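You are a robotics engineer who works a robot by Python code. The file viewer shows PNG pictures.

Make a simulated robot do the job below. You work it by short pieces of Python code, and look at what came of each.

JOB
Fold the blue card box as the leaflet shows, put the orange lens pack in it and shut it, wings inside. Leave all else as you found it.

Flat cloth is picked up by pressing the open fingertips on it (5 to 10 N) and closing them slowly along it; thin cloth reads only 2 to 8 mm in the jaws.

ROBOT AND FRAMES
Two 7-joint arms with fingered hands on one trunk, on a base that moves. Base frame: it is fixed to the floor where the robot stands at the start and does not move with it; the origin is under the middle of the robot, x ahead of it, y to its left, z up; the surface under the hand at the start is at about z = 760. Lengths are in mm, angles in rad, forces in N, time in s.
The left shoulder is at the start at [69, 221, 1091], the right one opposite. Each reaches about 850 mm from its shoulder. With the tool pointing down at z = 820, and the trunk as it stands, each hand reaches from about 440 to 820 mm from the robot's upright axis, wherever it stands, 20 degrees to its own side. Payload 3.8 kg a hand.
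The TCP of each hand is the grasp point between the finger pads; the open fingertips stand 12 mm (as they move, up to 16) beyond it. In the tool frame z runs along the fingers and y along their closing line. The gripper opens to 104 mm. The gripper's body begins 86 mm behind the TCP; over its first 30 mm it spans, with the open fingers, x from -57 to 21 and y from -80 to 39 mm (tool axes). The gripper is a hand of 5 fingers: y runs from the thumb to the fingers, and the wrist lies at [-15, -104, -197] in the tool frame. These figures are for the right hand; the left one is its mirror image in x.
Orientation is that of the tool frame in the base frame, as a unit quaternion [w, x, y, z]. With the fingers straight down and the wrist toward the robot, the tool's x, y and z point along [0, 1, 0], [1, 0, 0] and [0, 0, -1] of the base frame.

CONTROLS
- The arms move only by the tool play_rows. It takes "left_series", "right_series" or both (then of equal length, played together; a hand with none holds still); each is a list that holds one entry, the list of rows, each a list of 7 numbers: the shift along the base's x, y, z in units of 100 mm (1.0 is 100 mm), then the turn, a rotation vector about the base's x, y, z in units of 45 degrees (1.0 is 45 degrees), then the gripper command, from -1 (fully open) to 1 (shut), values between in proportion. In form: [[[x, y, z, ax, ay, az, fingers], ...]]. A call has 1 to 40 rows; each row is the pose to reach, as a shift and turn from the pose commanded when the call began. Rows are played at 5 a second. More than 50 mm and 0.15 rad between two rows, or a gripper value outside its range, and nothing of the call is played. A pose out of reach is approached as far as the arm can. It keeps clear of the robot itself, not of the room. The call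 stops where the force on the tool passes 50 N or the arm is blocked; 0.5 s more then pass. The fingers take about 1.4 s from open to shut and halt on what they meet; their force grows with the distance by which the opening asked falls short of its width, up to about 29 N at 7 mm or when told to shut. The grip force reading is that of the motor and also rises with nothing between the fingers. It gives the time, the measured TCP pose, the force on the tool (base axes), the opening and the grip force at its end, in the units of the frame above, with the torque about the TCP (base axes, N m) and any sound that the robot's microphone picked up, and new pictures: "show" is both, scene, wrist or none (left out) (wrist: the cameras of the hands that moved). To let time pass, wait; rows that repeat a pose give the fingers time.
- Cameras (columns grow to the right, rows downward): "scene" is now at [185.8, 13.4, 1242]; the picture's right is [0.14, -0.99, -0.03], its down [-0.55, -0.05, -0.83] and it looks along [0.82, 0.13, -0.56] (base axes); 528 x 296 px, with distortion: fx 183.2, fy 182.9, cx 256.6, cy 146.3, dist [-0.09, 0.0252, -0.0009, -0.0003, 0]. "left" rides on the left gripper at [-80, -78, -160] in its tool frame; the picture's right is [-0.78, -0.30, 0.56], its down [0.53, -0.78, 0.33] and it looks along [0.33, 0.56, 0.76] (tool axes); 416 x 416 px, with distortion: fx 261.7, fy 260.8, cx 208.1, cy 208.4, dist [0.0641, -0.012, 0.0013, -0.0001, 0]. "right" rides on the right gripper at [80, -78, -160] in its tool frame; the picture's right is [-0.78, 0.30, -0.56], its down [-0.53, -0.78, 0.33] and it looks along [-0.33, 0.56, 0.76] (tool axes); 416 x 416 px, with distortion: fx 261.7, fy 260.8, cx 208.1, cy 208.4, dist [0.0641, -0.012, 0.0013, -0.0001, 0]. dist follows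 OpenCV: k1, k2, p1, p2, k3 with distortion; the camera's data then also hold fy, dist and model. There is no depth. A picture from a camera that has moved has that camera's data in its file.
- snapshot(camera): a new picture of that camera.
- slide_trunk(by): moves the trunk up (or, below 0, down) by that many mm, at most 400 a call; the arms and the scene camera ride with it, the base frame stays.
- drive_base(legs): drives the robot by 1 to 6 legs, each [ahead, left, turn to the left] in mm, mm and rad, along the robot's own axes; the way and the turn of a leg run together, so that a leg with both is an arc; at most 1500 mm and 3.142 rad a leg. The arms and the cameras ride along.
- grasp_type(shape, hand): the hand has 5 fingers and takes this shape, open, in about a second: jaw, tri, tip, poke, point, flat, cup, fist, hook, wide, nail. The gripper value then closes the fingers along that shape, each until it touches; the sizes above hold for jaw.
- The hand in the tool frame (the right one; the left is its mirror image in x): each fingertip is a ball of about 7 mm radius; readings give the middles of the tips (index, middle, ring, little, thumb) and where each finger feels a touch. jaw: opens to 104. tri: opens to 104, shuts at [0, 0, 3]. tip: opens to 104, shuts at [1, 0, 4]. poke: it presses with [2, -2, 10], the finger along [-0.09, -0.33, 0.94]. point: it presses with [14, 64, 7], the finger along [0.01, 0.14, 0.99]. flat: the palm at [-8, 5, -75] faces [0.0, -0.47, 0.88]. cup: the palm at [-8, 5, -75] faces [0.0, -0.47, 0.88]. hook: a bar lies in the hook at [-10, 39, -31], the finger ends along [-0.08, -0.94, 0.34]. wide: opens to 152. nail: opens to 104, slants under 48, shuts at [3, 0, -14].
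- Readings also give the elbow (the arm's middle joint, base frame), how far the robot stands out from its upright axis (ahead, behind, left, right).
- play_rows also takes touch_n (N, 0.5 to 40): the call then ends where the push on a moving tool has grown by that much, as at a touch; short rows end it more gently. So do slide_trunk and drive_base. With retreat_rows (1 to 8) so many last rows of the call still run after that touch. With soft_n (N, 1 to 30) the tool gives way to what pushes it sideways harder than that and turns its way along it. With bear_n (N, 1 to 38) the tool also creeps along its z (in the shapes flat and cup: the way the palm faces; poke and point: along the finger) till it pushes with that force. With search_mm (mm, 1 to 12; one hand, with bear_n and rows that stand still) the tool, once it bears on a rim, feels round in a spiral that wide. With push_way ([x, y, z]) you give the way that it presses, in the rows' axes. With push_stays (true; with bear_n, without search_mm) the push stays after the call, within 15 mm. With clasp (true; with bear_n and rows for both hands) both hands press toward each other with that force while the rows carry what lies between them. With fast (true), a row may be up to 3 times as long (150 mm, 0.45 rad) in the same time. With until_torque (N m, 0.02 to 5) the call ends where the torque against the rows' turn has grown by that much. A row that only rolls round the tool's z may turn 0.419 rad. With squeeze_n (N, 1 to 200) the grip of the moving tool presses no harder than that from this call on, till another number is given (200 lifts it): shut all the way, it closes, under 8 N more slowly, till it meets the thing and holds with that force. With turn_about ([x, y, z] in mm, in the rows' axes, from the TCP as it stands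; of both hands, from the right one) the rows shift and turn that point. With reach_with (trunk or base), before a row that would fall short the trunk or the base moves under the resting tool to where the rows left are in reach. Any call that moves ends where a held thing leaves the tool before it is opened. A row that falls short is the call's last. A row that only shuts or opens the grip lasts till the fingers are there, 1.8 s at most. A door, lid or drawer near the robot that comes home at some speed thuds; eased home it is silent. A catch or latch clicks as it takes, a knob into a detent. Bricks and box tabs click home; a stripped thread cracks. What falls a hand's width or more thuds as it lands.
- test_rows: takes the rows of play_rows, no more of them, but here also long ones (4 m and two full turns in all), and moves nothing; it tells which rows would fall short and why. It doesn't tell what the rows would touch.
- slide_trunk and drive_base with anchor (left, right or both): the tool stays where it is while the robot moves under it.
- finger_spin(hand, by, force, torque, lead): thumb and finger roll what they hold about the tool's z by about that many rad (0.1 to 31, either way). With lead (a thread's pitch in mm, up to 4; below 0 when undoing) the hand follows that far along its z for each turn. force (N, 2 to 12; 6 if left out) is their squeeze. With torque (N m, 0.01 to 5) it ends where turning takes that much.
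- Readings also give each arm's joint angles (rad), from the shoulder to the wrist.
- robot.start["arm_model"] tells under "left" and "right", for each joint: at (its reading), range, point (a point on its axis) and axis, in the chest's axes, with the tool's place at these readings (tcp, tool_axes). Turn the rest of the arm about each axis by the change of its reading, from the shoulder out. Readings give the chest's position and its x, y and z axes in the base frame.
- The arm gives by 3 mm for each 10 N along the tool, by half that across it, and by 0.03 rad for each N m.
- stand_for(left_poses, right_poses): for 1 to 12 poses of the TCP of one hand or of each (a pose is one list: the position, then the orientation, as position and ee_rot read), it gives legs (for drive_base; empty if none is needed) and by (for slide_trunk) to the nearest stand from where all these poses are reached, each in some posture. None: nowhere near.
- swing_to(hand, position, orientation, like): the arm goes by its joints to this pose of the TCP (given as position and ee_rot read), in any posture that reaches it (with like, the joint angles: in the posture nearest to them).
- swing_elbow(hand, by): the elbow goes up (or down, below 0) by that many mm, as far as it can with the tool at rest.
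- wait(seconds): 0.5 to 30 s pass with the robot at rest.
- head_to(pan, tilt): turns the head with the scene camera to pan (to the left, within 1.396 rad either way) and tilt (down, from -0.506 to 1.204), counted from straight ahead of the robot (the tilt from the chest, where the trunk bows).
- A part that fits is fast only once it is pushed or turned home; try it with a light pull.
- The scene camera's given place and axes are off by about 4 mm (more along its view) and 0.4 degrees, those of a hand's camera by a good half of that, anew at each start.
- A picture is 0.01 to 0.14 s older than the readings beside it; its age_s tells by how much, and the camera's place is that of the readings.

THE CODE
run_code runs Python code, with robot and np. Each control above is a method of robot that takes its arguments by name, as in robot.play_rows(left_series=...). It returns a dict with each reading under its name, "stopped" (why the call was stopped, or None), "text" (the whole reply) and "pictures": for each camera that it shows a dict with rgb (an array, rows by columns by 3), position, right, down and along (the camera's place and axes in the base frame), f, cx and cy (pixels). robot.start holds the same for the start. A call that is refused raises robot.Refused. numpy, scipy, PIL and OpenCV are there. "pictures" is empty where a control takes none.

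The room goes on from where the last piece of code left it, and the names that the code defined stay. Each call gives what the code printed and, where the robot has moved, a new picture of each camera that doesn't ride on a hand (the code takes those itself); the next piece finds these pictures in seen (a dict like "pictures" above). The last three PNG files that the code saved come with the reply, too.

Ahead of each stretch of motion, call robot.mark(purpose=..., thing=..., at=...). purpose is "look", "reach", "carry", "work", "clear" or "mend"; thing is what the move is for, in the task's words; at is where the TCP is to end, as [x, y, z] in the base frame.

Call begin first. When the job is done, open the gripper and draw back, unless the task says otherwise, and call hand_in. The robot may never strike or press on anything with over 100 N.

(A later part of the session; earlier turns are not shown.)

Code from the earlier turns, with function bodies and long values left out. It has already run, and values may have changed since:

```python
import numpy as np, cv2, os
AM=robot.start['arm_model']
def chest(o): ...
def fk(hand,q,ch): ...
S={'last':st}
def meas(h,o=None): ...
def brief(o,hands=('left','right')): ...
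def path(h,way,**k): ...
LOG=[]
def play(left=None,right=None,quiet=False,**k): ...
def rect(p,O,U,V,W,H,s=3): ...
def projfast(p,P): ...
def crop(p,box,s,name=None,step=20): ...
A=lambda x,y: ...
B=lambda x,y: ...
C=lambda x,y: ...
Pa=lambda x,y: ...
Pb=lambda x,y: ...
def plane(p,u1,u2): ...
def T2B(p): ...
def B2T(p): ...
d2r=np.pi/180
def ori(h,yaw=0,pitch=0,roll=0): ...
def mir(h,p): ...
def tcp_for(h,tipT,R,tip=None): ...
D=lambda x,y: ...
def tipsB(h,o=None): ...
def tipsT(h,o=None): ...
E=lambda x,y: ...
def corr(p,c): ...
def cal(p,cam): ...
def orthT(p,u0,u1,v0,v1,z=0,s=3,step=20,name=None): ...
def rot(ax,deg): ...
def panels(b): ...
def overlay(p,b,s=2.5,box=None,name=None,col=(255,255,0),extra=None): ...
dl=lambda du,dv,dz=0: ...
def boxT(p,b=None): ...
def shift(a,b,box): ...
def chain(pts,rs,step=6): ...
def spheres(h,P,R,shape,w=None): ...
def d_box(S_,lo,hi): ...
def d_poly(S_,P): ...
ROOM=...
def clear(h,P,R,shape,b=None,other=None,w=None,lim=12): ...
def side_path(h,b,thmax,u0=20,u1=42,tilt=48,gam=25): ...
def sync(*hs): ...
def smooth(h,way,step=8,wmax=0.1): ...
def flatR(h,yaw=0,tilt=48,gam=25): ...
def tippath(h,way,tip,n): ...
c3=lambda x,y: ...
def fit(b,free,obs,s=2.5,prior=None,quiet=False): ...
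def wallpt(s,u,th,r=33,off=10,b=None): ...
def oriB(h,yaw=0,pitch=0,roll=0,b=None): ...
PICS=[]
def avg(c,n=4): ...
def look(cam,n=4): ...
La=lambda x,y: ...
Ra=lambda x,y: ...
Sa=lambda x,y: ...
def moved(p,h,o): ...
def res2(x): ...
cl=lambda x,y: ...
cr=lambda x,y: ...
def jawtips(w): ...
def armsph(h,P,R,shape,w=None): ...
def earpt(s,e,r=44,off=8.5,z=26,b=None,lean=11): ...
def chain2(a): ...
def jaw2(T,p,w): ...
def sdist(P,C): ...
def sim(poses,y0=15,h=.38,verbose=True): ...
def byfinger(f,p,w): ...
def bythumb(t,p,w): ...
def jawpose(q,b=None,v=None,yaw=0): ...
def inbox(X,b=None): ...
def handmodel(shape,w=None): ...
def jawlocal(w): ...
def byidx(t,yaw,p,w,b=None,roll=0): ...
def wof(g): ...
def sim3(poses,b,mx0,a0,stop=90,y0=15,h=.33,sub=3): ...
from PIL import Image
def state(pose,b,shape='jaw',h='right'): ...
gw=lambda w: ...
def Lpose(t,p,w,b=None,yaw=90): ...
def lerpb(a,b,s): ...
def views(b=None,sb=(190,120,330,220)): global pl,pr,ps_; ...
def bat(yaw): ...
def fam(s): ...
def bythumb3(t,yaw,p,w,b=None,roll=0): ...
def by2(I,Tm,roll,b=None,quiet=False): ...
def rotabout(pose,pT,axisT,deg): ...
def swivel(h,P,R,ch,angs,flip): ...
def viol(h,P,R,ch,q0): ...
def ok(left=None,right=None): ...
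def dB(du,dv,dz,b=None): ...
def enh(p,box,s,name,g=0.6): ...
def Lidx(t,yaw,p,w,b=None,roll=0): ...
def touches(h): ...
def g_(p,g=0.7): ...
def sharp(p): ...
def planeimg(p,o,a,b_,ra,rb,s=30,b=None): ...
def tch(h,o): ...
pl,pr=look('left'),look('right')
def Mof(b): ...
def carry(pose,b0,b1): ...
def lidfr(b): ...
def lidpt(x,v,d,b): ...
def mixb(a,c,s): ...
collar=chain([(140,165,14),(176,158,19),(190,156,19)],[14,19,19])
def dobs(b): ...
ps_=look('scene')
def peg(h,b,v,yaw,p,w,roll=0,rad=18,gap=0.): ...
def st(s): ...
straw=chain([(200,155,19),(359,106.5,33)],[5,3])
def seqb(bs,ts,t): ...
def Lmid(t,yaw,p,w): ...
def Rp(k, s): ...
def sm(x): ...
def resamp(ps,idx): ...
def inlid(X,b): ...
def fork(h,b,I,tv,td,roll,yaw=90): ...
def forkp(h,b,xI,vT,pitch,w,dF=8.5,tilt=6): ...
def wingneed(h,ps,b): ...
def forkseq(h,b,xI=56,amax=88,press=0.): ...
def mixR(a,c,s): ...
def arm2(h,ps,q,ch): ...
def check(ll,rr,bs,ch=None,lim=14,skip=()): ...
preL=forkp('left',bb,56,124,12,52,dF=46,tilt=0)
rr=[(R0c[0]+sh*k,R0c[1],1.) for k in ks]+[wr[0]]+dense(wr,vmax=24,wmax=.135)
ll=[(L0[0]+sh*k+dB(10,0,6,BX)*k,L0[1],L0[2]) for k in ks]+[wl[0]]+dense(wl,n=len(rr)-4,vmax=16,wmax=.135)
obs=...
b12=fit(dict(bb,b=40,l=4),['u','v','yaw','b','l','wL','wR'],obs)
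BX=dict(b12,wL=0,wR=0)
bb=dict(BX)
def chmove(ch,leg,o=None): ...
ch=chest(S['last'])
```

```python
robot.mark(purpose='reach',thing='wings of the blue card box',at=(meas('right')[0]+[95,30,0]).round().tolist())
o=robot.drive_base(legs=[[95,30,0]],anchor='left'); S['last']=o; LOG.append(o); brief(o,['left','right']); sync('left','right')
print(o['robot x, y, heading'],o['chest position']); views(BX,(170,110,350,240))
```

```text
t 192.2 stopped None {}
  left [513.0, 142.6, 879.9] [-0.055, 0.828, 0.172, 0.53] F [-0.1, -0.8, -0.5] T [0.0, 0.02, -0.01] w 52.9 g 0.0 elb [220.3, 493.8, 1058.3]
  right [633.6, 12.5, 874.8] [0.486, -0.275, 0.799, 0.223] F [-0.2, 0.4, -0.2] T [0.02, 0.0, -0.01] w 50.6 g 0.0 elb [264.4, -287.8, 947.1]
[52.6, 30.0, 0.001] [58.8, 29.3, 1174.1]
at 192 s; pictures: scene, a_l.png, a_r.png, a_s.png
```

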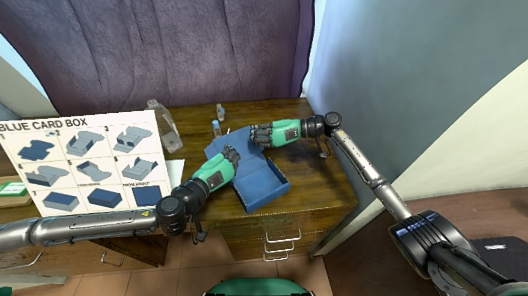

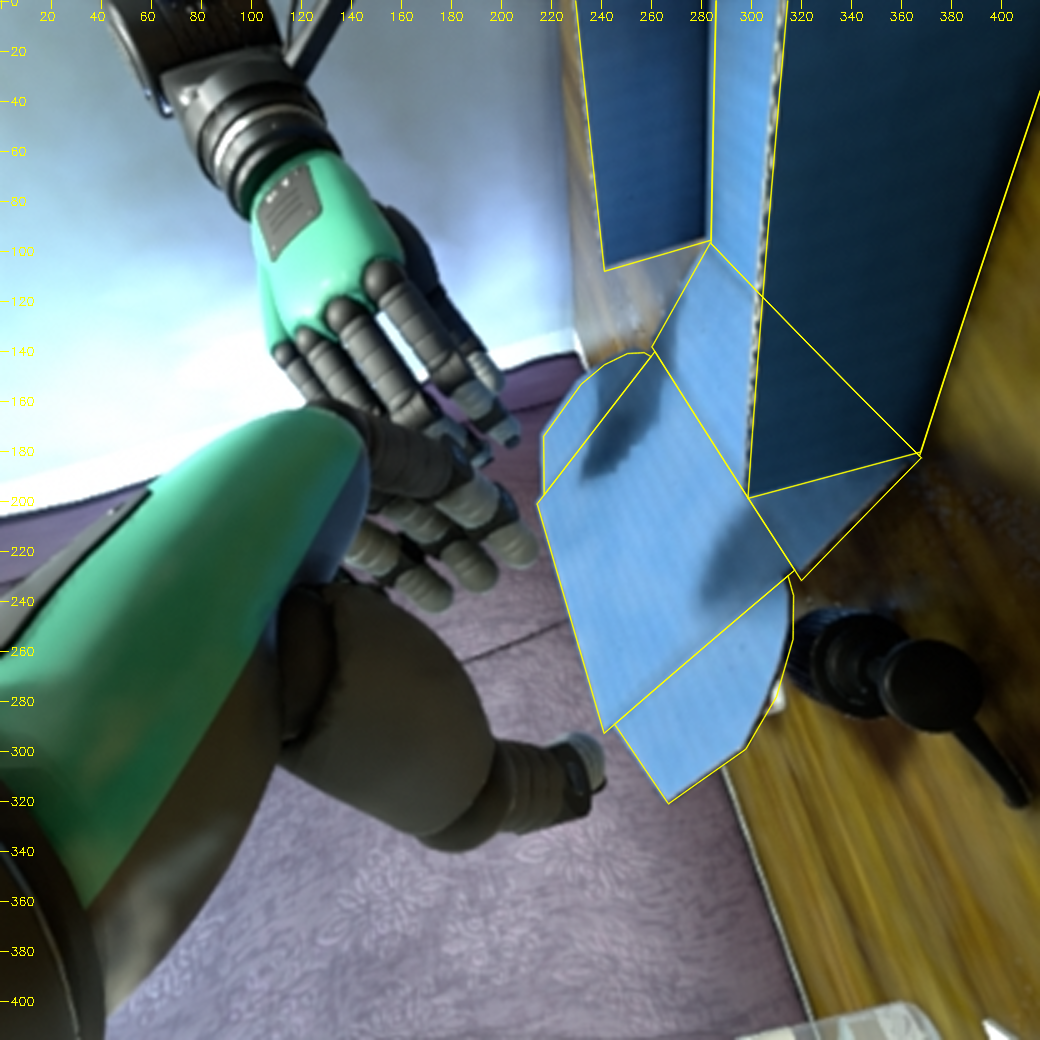

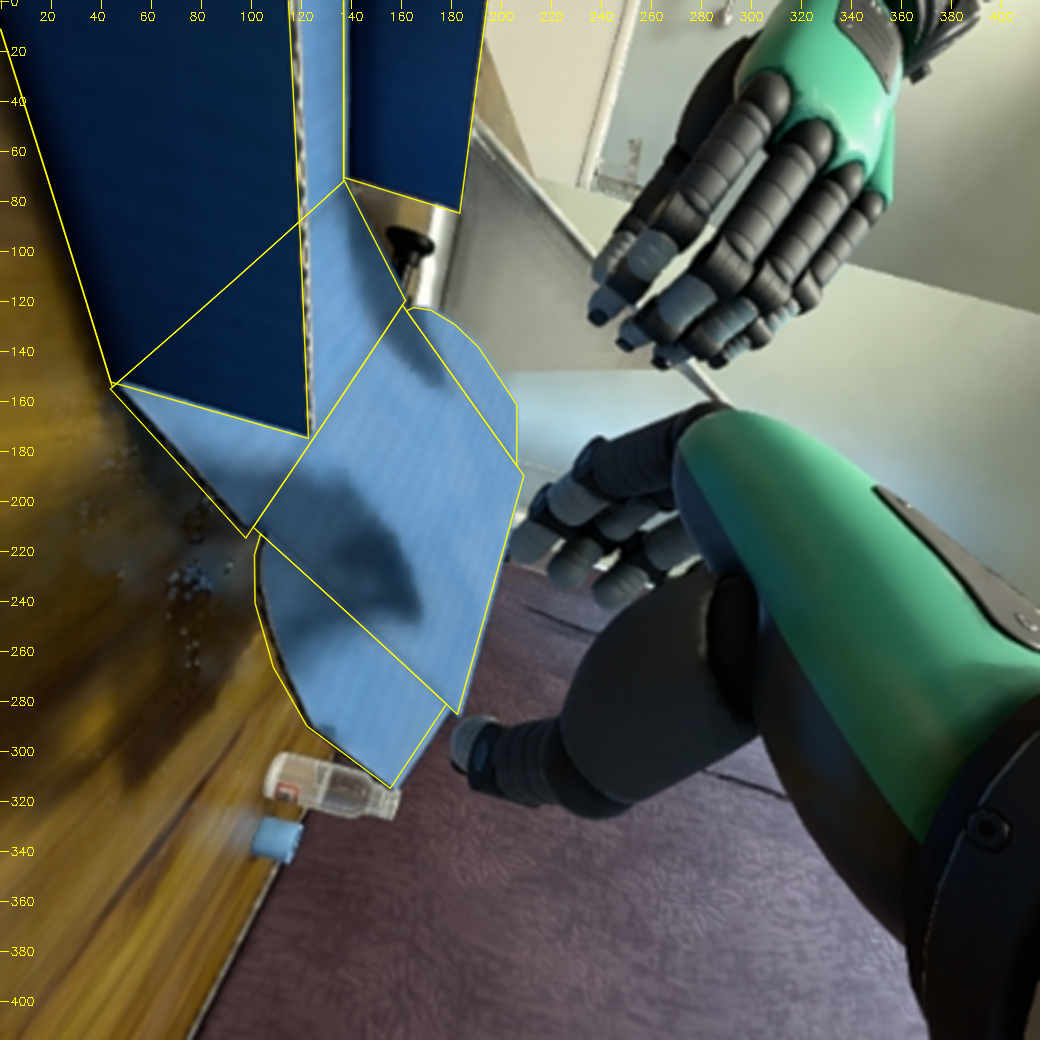

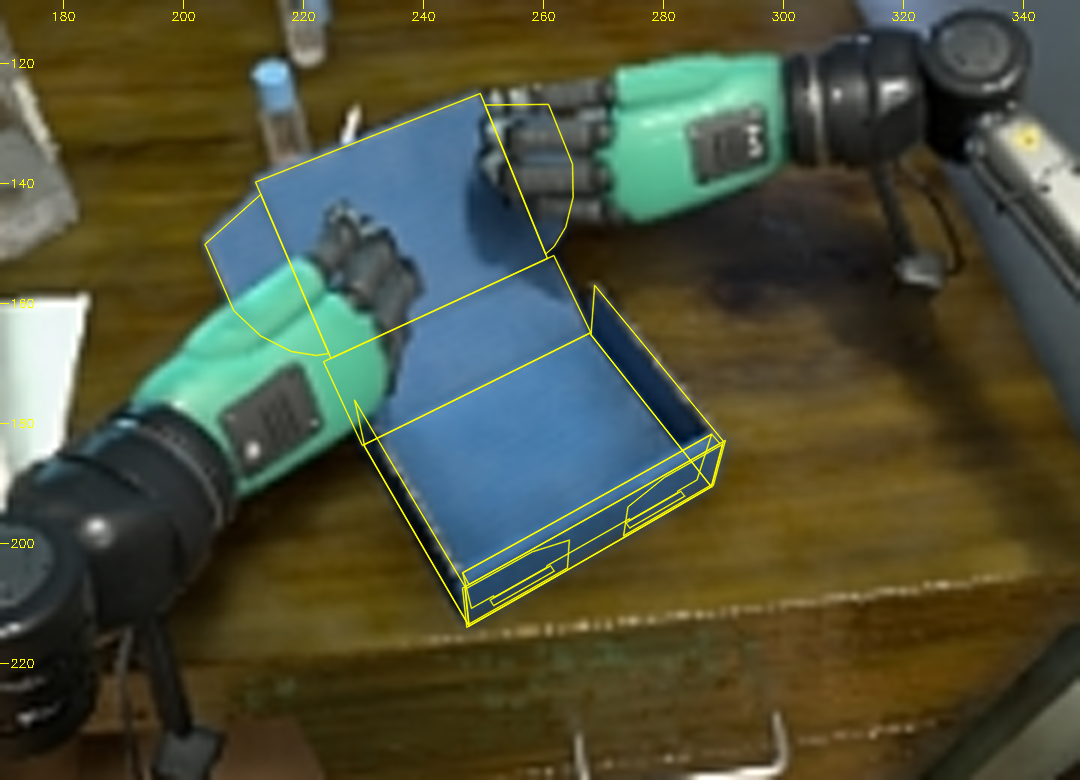

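```python
LEAF=B2T(np.array([[430,288,760],[385,718,760],[537,735,1013],[580,305,1013.]]))
TL=6;XI=58
def forkseq(h,b,tab,dF=9.5):
    k='wL' if h=='left' else 'wR'; out=[]
    for a,pit,w,itf in tab:
        Pw=panels(dict(b,**{k:a}))[k]
        def g(vT):
            ps=forkp(h,b,XI,vT,pit,w,dF=dF,tilt=TL); return d_poly(spheres(h,ps[0],ps[1],'jaw',w)['t'],Pw)-.5+itf
        vT=135.
        while g(vT)>0: vT-=.25
        out.append((forkp(h,b,XI,vT,pit,w,dF=dF,tilt=TL),a,vT,pit,w))
    return out
tab=((0,20,52,3.),(7,15,52,3.2),(16,9.5,52,3.2),(26,4,52,3),(37,-1.5,52,2.6),(49,-4.5,52,2),(61,-6,48,1.5),(72,-6,44,1.5),(81,-6,40,1.5),(87,-6,40,1.5))
FS={h:forkseq(h,BX,tab) for h in('left','right')}
print([(x[1],x[2]) for x in FS['left']])
A_={}
for h in('left','right'):
    w1=forkp(h,BX,XI,125,18,52,dF=34,tilt=TL); w2=forkp(h,BX,XI,124,20,52,dF=12,tilt=TL); w3=forkp(h,BX,XI,122,20,52,dF=9.5,tilt=TL)
    A_[h]=path(h,[w1,w2],n=8 ,vmax=20)+[w3,forkp(h,BX,XI,(122+FS[h][0][2])/2,20,52,dF=9.5,tilt=TL),FS[h][0][0]]
ll,rr=A_['left'],A_['right']; check(ll,rr,BX); ok(ll,rr)
sp=armsph('left',ll[8][0],ll[8][1],'jaw',52); print({k:round(d_poly(v,LEAF)) for k,v in sp.items()})
```

```text
[(0, 114.75), (7, 115.25), (16, 115.0), (26, 113.75), (37, 111.0), (49, 107.5), (61, 101.75), (72, 95.0), (81, 88.25), (87, 84.25)]
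0  | l [127. 133. 118.] st5 0.02 e0  | r [231. -12. 113.] st3 0.03 e0  
1  | l [136. 137. 113.] st11 0.05 e0  | r [236. -13. 109.] st6 0.06 e0  
2  | l [146. 143. 108.] st13 0.06 e0  | r [241. -15. 105.] st7 0.07 e0  
3  | l [157. 148. 103.] st13 0.06 e0  | r [246. -16. 100.] st7 0.07 e0  
4  | l [167. 153.  98.] st13 0.06 e0  | r [251. -17.  96.] st7 0.07 e0  
5  | l [176. 158.  91.] st12 0.03 e0  | r [257. -14.  88.] st10 0.02 e0 t-wR:6.2 
6  | l [183. 161.  83.] st11 0.02 e0 t-wL:5.1 | r [262. -11.  82.] st9 0.01 e0 t-wR:5.3 
7  | l [186. 162.  79.] st5 0.01 e0 i-l:4.0 m-l:5.8 t-wL:5.9 | r [265. -10.  79.] st4 0.01 e0 i-l:4.0 m-l:5.8 t-wR:5.9 
8  | l [188. 161.  77.] st3 0.00 e0 i-l:1.5 m-l:3.3 t-wL:4.6 | r [265.  -7.  77.] st3 0.00 e0 i-l:1.5 m-l:3.3 t-wR:4.6 
9  | l [190. 158.  77.] st4 0.00 e0 t-wL:1.0 i-l:1.5 m-l:3.3 | r [264.  -4.  77.] st4 0.00 e0 t-wR:1.0 i-l:1.5 m-l:3.3 
10  | l [191. 154.  77.] st4 0.00 e0 t-wL:-2.7 i-l:1.5 m-l:3.3 | r [262.  -1.  77.] st4 0.00 e0 t-wR:-2.7 i-l:1.5 m-l:3.3 
every row is in reach
{'palm': 60, 'wrist': 51, 'cam': 92, 'i': 133, 'm': 133, 'r': 124, 'l': 109, 't': 80, 'fore': 88}
at 192 s; pictures: scene
```

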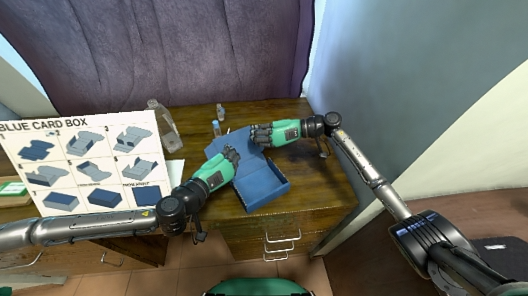

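```python
robot.mark(purpose='reach',thing='wings of the blue card box',at=ll[-1][0].round().tolist())
o=play(ll,rr); views(BX,(170,110,350,240))
for h in('left','right'): print(inlid(tipsT(h),BX).tolist())
```

```text
t 195.0 stopped None {}
  left [578.7, 173.4, 838.4] [0.044, 0.881, 0.168, 0.439] F [-0.5, 1.0, -0.2] T [-0.01, 0.01, 0.01] w 52.9 g 0.3 elb [210.2, 501.6, 1069.3]
  right [663.7, 28.6, 837.8] [0.356, -0.307, 0.844, 0.259] F [0.8, 0.0, -0.1] T [0.02, 0.01, 0.01] w 50.7 g 0.0 elb [341.2, -223.9, 1006.8]
   > left joints allow a turn about the tool's z of: [0.873, -3.665]
   > right joints allow a turn about the tool's z of: [1.745, -3.142]
[[58.6, 52.4, 10.7], [75.4, 51.3, 13.5], [92.2, 52.6, 17.8], [106.2, 56.0, 32.9], [66.8, 116.3, -9.6]]
[[57.3, -51.2, 11.3], [75.2, -51.7, 13.1], [91.2, -52.3, 18.4], [103.3, -53.9, 32.8], [66.2, -113.6, -10.0]]
at 195 s; pictures: scene, a_l.png, a_r.png, a_s.png
```

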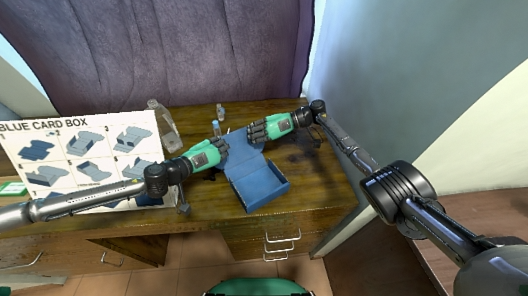

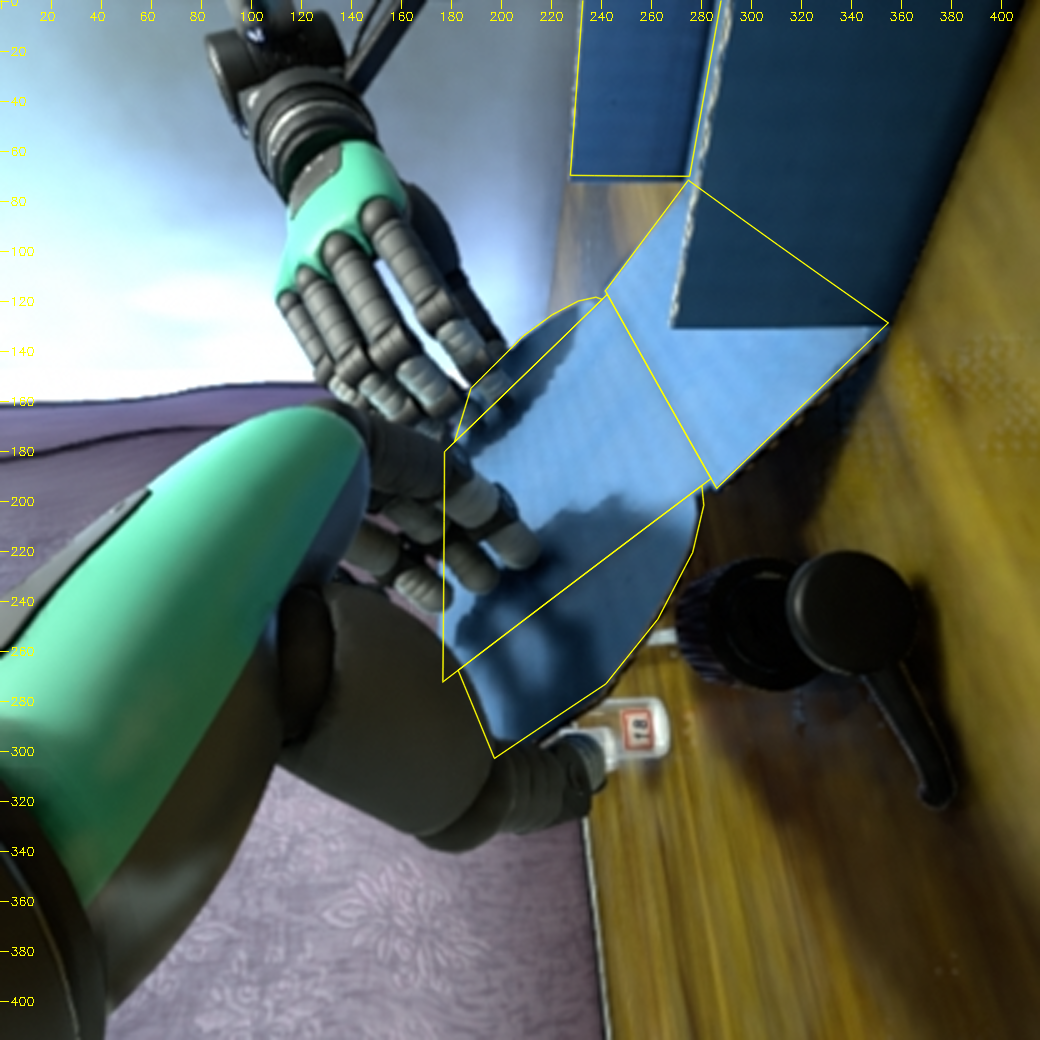

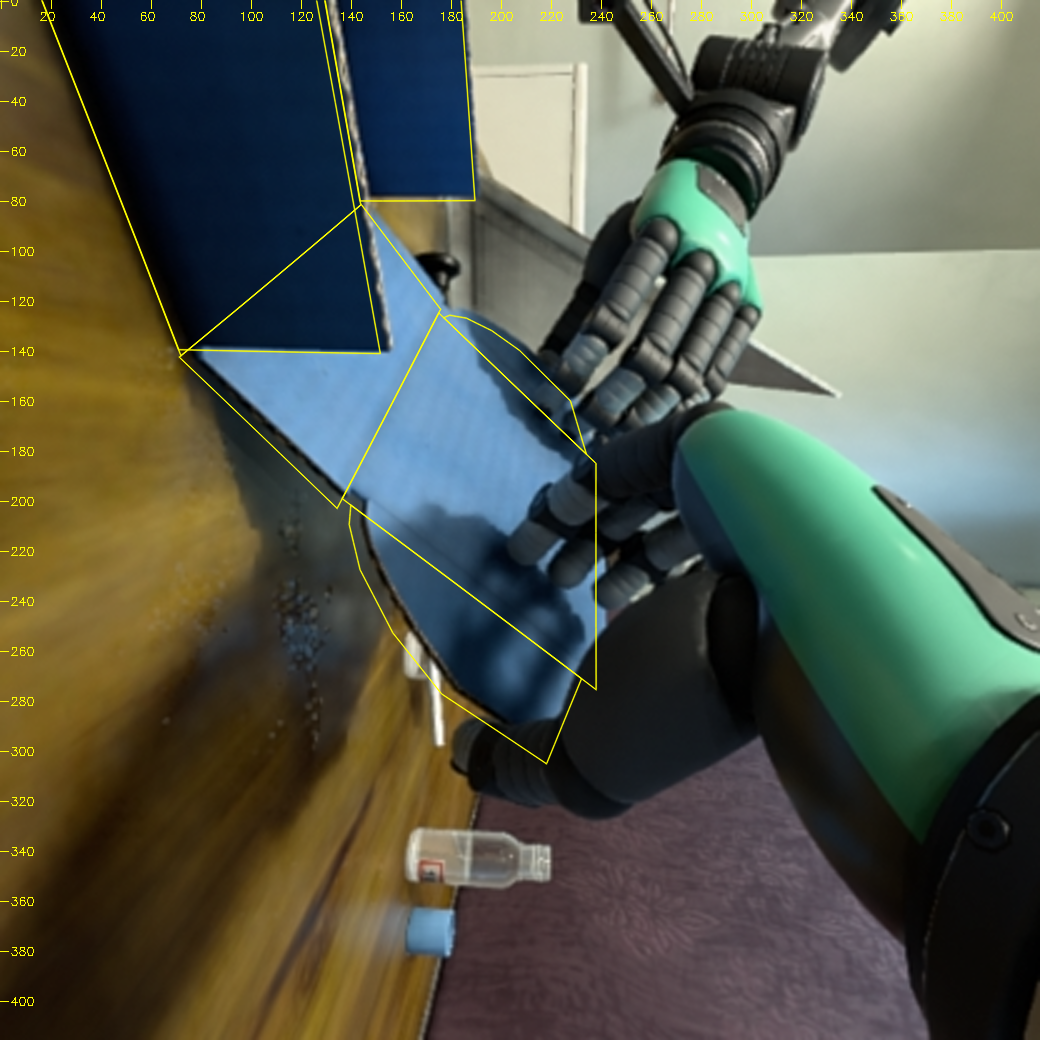

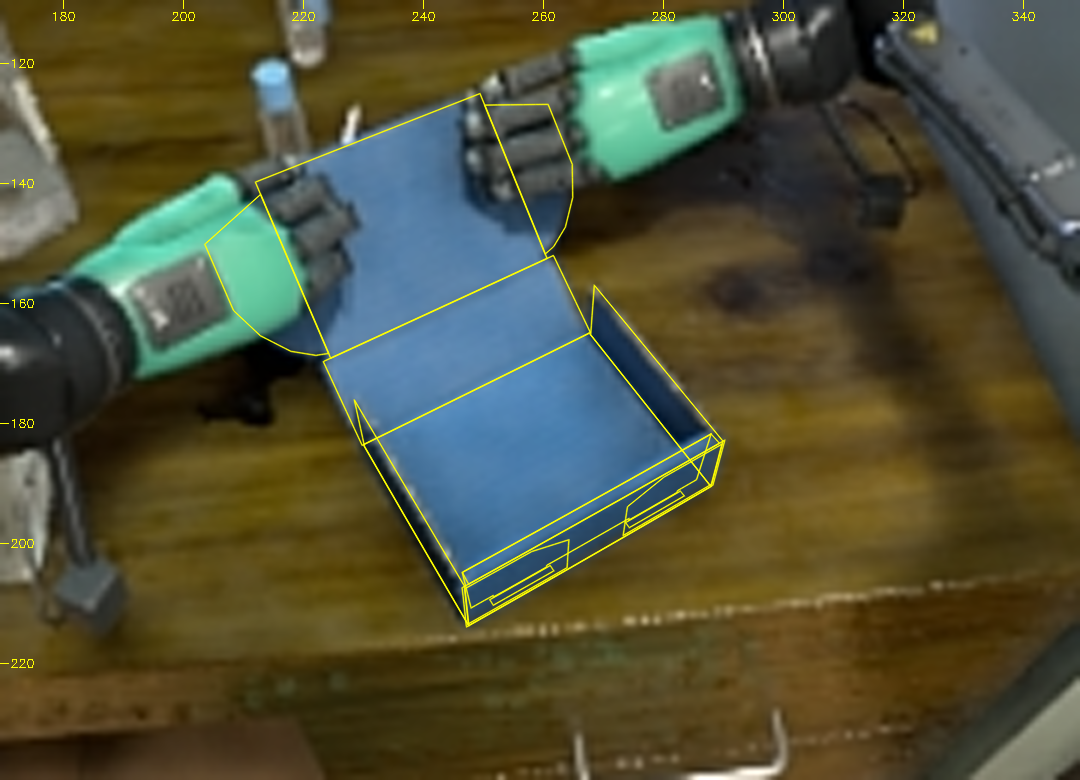

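```python
bc=dict(BX); d_=rot([0,0,1],BX['yaw'])@[0,1.3,0]; bc['u']+=d_[0]; bc['v']+=d_[1]
tab=((0,21,52,5.2),(7,15.5,52,5.4),(16,10,52,5.4),(26,4.5,52,5),(37,-1,52,4.4),(49,-4,52,3.6),(61,-6,48,3),(72,-6,44,2.5),(80,-6,40,2.5),(85,-6,40,2.5))
FS={h:forkseq(h,bc,tab,dF=8.) for h in('left','right')}
print([(x[1],x[2]) for x in FS['left']])
ll,rr=[x[0] for x in FS['left']],[x[0] for x in FS['right']]
check(ll,rr,[dict(bc,wL=t[0],wR=t[0]) for t in tab],lim=10)
if ok(ll,rr):
    robot.mark(purpose='work',thing='wings of the blue card box',at=ll[-1][0].round().tolist())
    o=play(ll,rr); views(dict(bc,wL=85,wR=85),(170,110,350,240))
    for h in('left','right'): print(inlid(tipsT(h),bc).tolist())
```

```text
[(0, 111.25), (7, 112.5), (16, 112.25), (26, 111.25), (37, 109.25), (49, 106.0), (61, 100.75), (72, 94.0), (80, 88.0), (85, 85.0)]
0  | l [194. 153.  76.] st3 0.02 e0 t-wL:-4.9 i-l:0.0 m-l:1.8 | r [262.   4.  76.] st5 0.02 e0 t-wR:-4.9 i-l:0.0 m-l:1.8 
1  | l [191. 152.  78.] st3 0.10 e0 t-wL:-4.9 i-l:0.0 m-l:1.8 | r [260.   3.  78.] st3 0.10 e0 t-wR:-4.9 i-l:-0.0 m-l:1.8 
2  | l [190. 150.  80.] st3 0.10 e0 t-wL:-5.0 i-l:0.0 m-l:1.8 | r [257.   3.  80.] st3 0.10 e0 t-wR:-5.0 i-l:0.0 m-l:1.8 
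3  | l [188. 147.  82.] st4 0.10 e0 t-wL:-4.5 i-l:0.0 m-l:1.8 | r [254.   4.  82.] st4 0.10 e0 t-wR:-4.5 i-l:0.0 m-l:1.8 
4  | l [187. 144.  84.] st4 0.10 e0 t-wL:-4.0 i-l:0.0 m-l:1.8 | r [251.   5.  84.] st4 0.10 e0 t-wR:-4.0 i-l:0.0 m-l:1.8 
5  | l [187. 141.  85.] st4 0.05 e0 t-wL:-3.3 i-l:0.0 m-l:1.8 | r [249.   7.  85.] st4 0.05 e0 t-wR:-3.3 i-l:0.0 m-l:1.8 
6  | l [188. 138.  86.] st3 0.03 e0 t-wL:-2.6 i-l:0.0 m-l:1.8 | r [247.  10.  86.] st3 0.03 e0 t-wR:-2.6 i-l:0.0 m-l:1.8 | LR 34 l-l
7  | l [190. 133.  85.] st5 0.00 e0 t-wL:-2.1 i-l:0.0 m-l:1.8 | r [245.  14.  85.] st5 0.00 e0 t-wR:-2.1 i-l:0.0 m-l:1.8 | LR 27 l-l
8  | l [192. 130.  85.] st4 0.00 e0 t-wL:-2.2 i-l:0.0 m-l:1.8 | r [243.  18.  85.] st4 0.00 e0 t-wR:-2.2 i-l:0.0 m-l:1.8 | LR 21 l-l
9  | l [193. 127.  85.] st3 0.00 e0 t-wL:-2.0 i-l:0.0 m-l:1.8 | r [242.  21.  85.] st3 0.00 e0 t-wR:-2.0 i-l:0.0 m-l:1.8 | LR 15 l-l
every row is in reach
t 197.5 stopped None {}
  left [583.3, 149.7, 844.3] [-0.156, 0.869, 0.262, 0.39] F [-3.2, 6.7, 1.3] T [-0.18, -0.13, -0.08] w 38.1 g 0.1 elb [291.5, 441.2, 1064.7]
  right [643.5, 45.4, 845.0] [0.414, -0.219, 0.881, 0.066] F [3.3, -5.9, 0.1] T [0.15, 0.06, 0.12] w 38.7 g 0.1 elb [288.4, -285.5, 966.2]
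   > left_touch: [-, [9.9, 58.8, -34.4], -, -, -]
   > right_touch: [-, [-13.4, 58.4, -33.4], -, -, -]
   > left joints allow a turn about the tool's z of: [2.443, -2.793]
   > right joints allow a turn about the tool's z of: [1.571, -2.443]
[[58.4, 34.5, 6.4], [75.8, 37.4, 9.0], [92.6, 33.3, 14.3], [105.4, 31.3, 28.1], [63.5, 88.6, 14.1]]
[[58.3, -33.2, 9.1], [75.4, -36.7, 10.3], [90.2, -31.8, 15.6], [104.2, -28.1, 29.0], [63.3, -86.9, 15.4]]
at 198 s; pictures: scene, a_l.png, a_r.png, a_s.png
```

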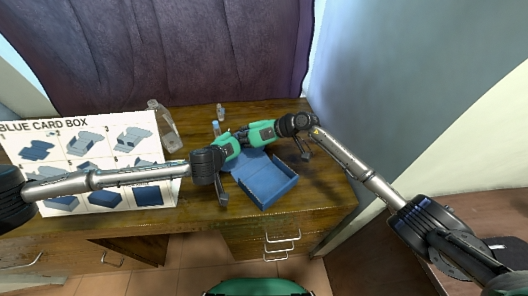

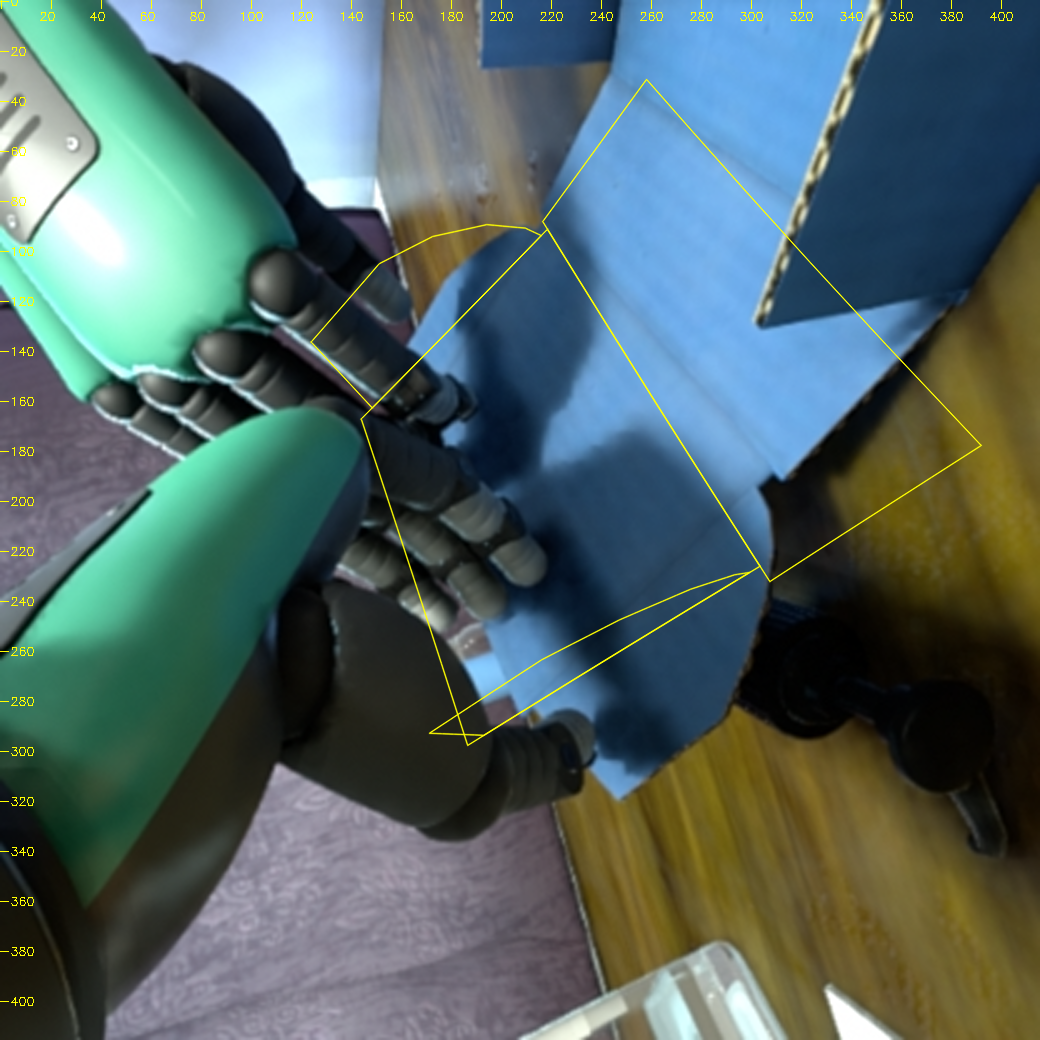

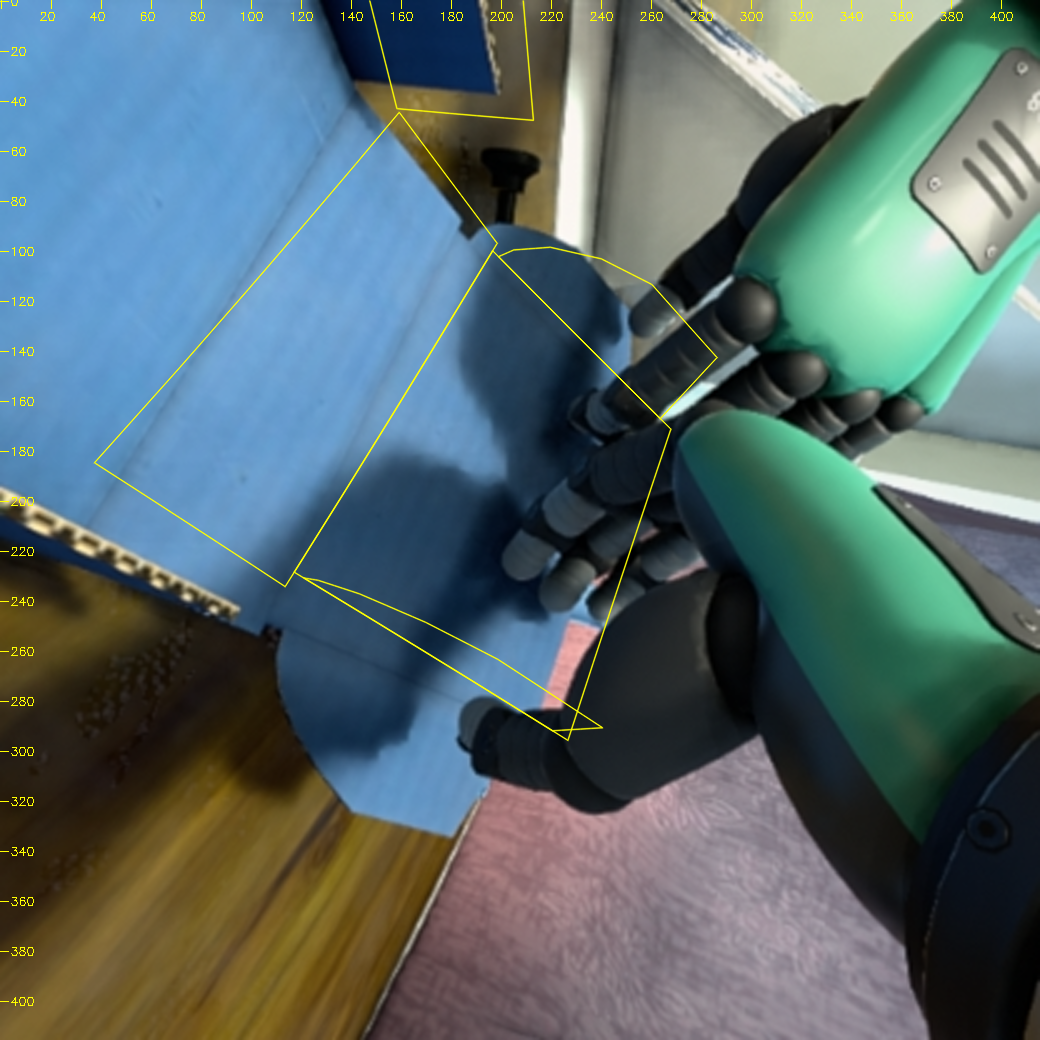

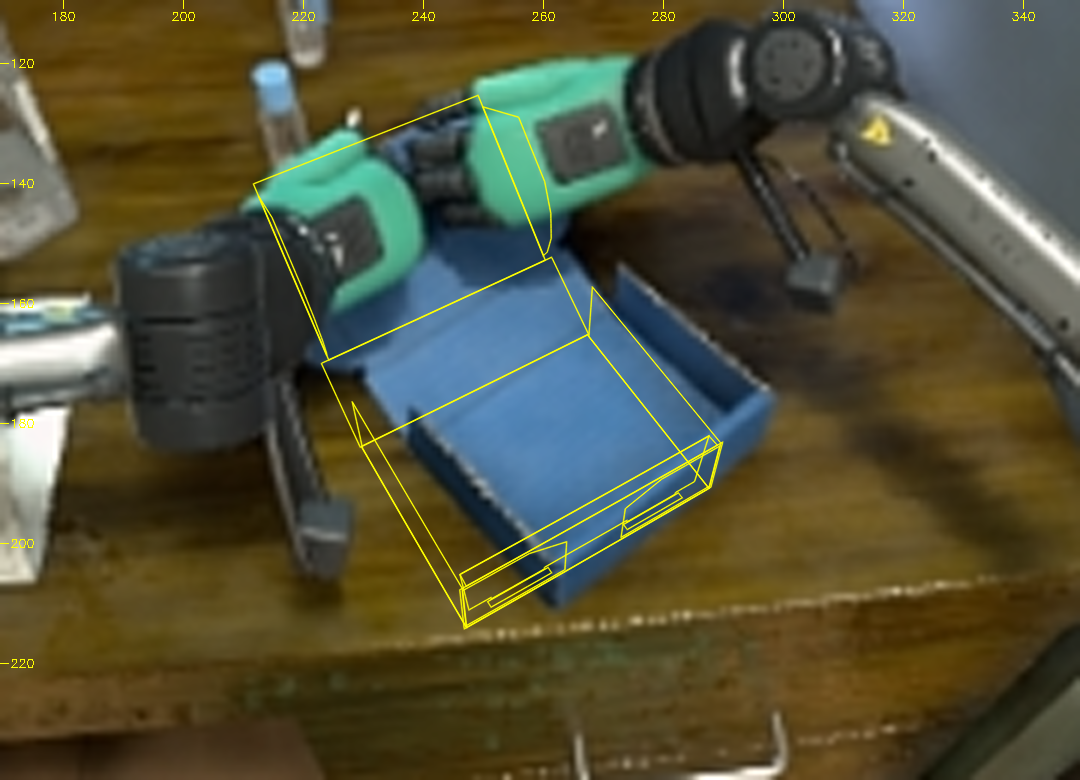

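```python
obs=[(pl,'wL',2,(621,799)),(pl,'wL',3,(733,712)),(pl,'b',2,(786,480)),(pl,'sL',2,(761,327)),(pl,'sL',1,(963,296)),(pl,'sR',2,(482,68)),(pl,'sR',1,(610,66)),
(pr,'wR',2,(452,836)),(pr,'wR',3,(352,812)),(pr,'sR',2,(239,612)),(pr,'b',3,(259,636)),(pr,'sL',2,(499,94)),(pr,'b',2,(464,219)),(pr,'sL',1,(358,84))]
b13=fit(dict(BX,yaw=33,v=-30,u=45),['u','v','yaw','b','l','wL','wR','tilt','z','roll'],obs)
views(b13,(170,110,350,240))
print('pump dist',dobs(b13),{k:v[:,2].min().round(1) for k,v in panels(b13).items()})
for h in('left','right'): print(inlid(tipsT(h),b13).tolist())
print(projfast(pl,T2B(np.vstack([collar[:,:3],straw[[0,-1],:3]])))*2.5, projfast(ps_,T2B(straw[[0,-1],:3])))
```

```text
{'u': 48.5, 'v': -49.5, 'yaw': 33.8, 'sL': np.float64(90.0), 'sR': np.float64(90.0), 'eL': np.float64(90.0), 'eR': np.float64(90.0), 'f': np.float64(90.0), 't': np.float64(90.0), 'i': np.float64(90.0), 'b': 24.4, 'l': 14.5, 'wL': -18.6, 'wR': -6.9, 'tilt': 1.5, 'z': -2.1, 'roll': -0.4} res [0.6, -0.3, -0.3, 2.6, -2.1, 5.5, -0.7, 0.7, 0.4, -1.8, -3.0, 0.7, 0.4, 0.1, 1.2, 0.9, -1.2, -1.5, -1.2, -0.6, 0.3, 1.8, 0.1, -1.9, -1.1, 3.8, -4.6, -0.5]
pump dist 5.8 {'base': np.float64(-1.1), 'sL': np.float64(-1.1), 'eL': np.float64(1.4), 'slotL': np.float64(-0.9), 'sR': np.float64(-0.1), 'eR': np.float64(2.0), 'slotR': np.float64(-0.4), 'f': np.float64(-1.1), 't': np.float64(46.9), 'i': np.float64(-0.6), 'b': np.float64(2.1), 'l': np.float64(24.9), 'wL': np.float64(26.4), 'wR': np.float64(27.9)}
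[[69.1, 41.6, 6.7], [86.5, 42.5, 9.9], [102.5, 37.0, 16.5], [114.3, 34.9, 31.2], [80.6, 95.1, 9.3]]
[[60.4, -25.1, 16.0], [76.8, -30.4, 18.5], [91.8, -26.8, 24.1], [105.6, -23.4, 37.8], [58.2, -78.0, 27.8]]
[[915.81674163 707.93202014]
 [877.91830612 697.78622264]
 [844.05443508 688.73972346]
 [813.60497802 680.62284246]
 [786.06979701 673.29850369]
 [786.06979701 673.29850369]
 [754.23871651 663.67044505]
 [734.54541057 658.91535464]
 [524.54986655 568.29130035]] [[216.54471301 162.0049833 ]
 [229.12423135 128.6184615 ]]
at 198 s; pictures: a_l.png, a_r.png, a_s.png
```

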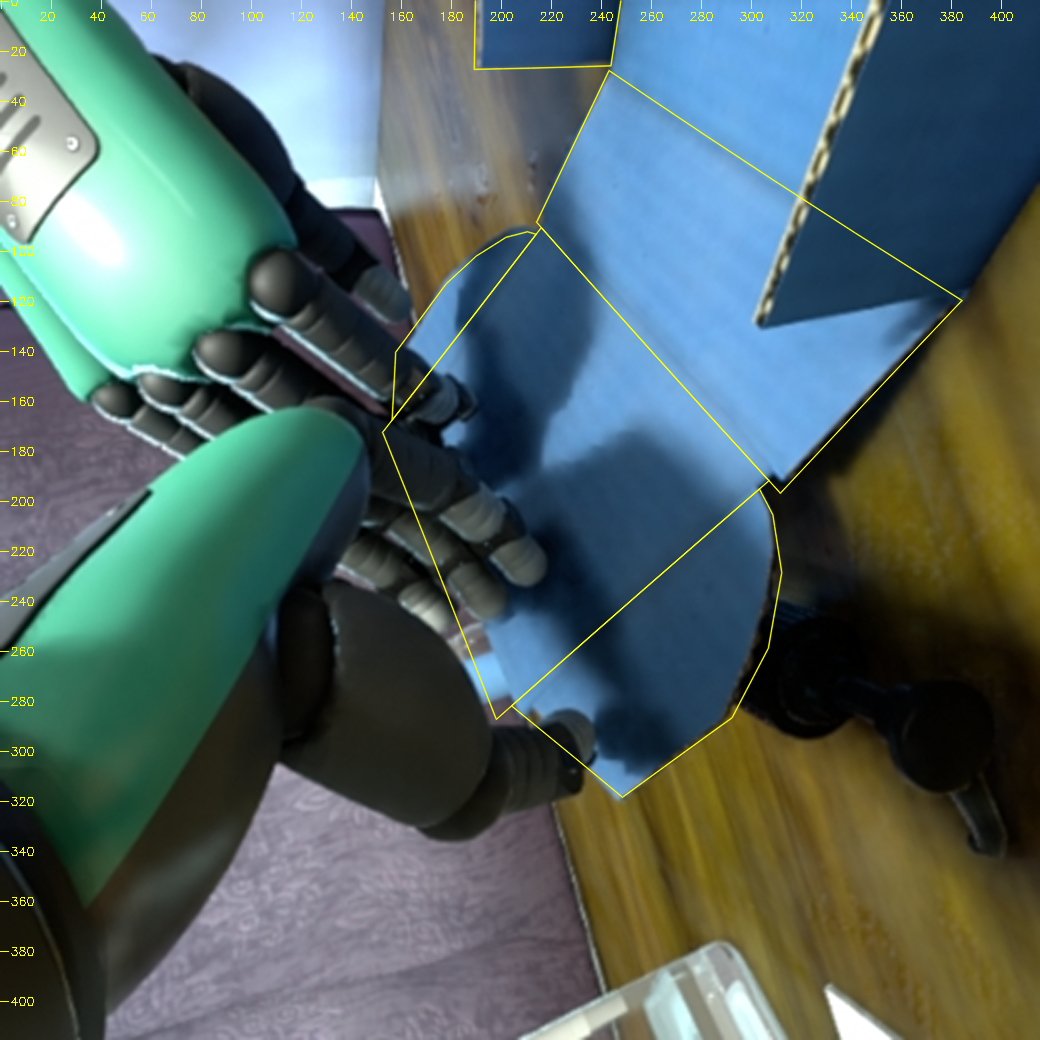

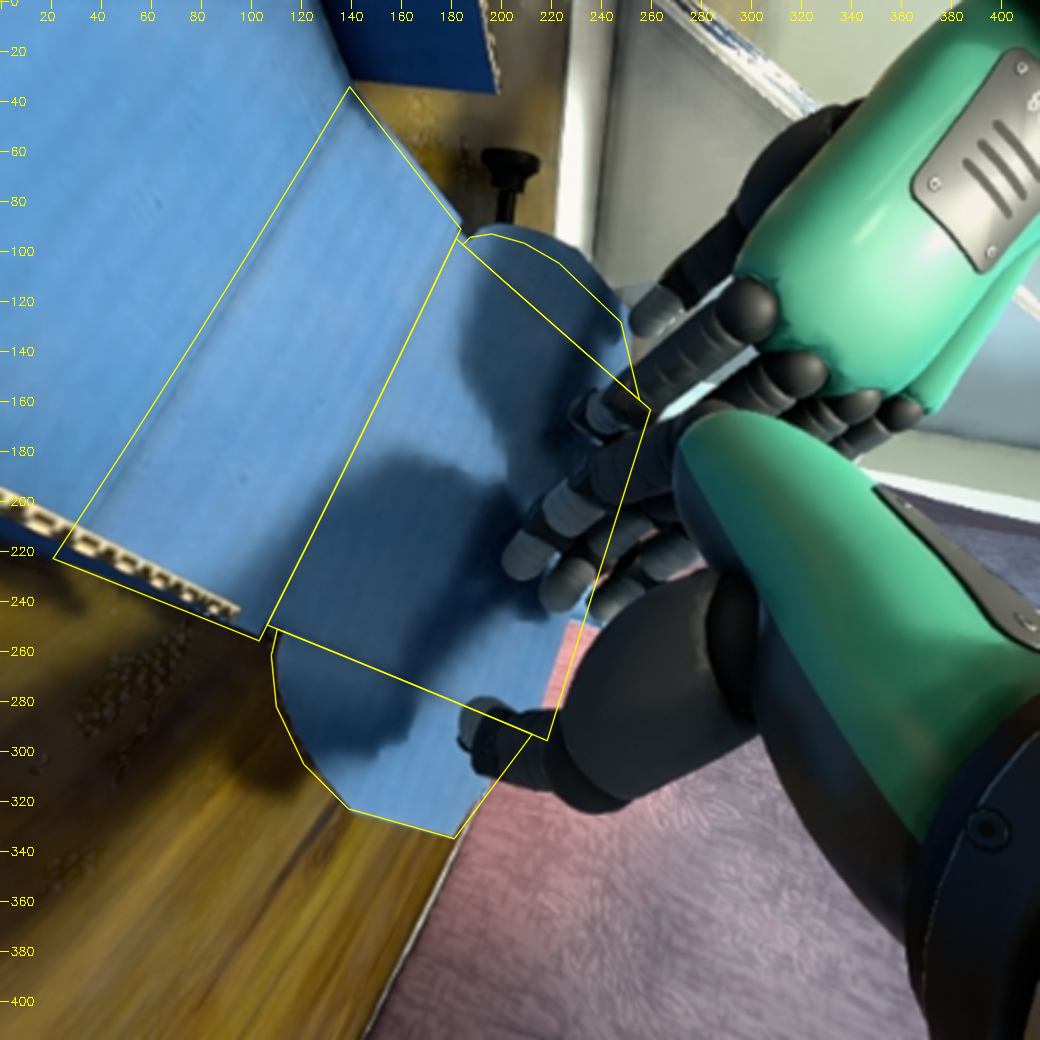

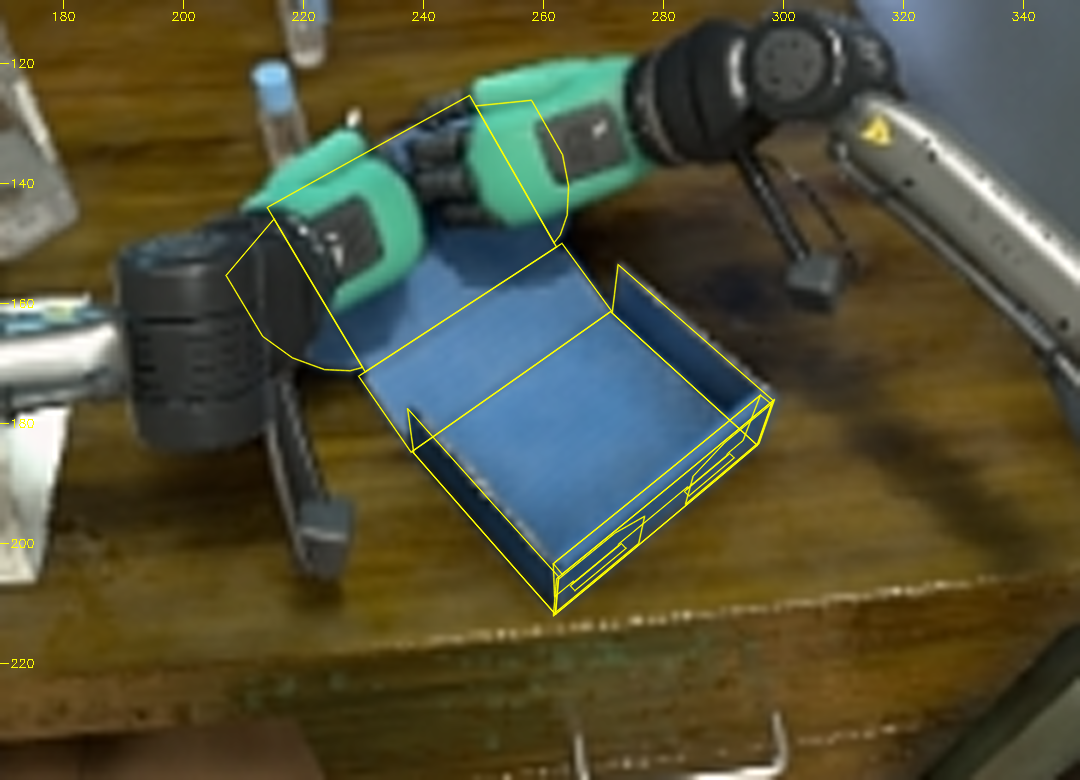

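```python
print([(round(t,1),c) for t,c,_ in PICS[-15:]])
def drawsph(p,sp,box,s,gam=.55,keys='timrl'):
    x0,y0,x1,y1=box; q=dict(p); q['rgb']=((p['rgb']/255.)**gam*255).astype(np.uint8); im=crop(q,box,s)
    for k in keys:
        X=T2B(sp[k][:,:3]); uv=(projfast(p,X)-[x0,y0]+.5)*s; dist=np.linalg.norm(X-p['position'],axis=1)
        for j,((u,v),r,d) in enumerate(zip(uv,sp[k][:,3],dist)):
            if j%2==0 or j==len(uv)-1: cv2.circle(im,(int(u),int(v)),int(r/d*p['f']*s*1.05),(255,255,0) if k=='t' else (255,0,0),1,cv2.LINE_AA)
    return im
o5=LOG[-2]; PA={c:q for t,c,q in PICS if abs(t-o5['time'])<.01}
ims=[]
for cam,h,box in(('left','right',(110,50,230,190)),('right','left',(200,60,320,200))):
    sp=spheres(h,*meas(h,o5),'jaw',o5[h+'_gripper_width']); ims.append(drawsph(PA[cam],sp,box,6,keys='t'))
Image.fromarray(np.hstack(ims)).save('/tmp/a_l.png')
ims=[]
for cam,h,box in(('left','left',(140,230,280,360)),('right','right',(150,220,290,350))):
    sp=spheres(h,*meas(h,o5),'jaw',o5[h+'_gripper_width']); ims.append(drawsph(PA[cam],sp,box,5,keys='t'))
Image.fromarray(np.hstack(ims)).save('/tmp/a_r.png')
ims=[]
for cam,h,box in((pl,'right',(50,10,200,190)),(pr,'left',(220,30,370,210))):
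    sp=spheres(h,*meas(h),'jaw',38.5); ims.append(drawsph(cam,sp,box,5,keys='ti'))
Image.fromarray(np.hstack(ims)).save('/tmp/a_s.png')
```

```text
[(189.2, 'left'), (189.2, 'right'), (189.2, 'scene'), (192.2, 'left'), (192.2, 'right'), (192.2, 'scene'), (195.0, 'left'), (195.0, 'right'), (195.0, 'scene'), (197.5, 'left'), (197.5, 'right'), (197.5, 'scene'), (197.5, 'left'), (197.5, 'right'), (197.5, 'scene')]
at 198 s; pictures: a_l.png, a_r.png, a_s.png
```

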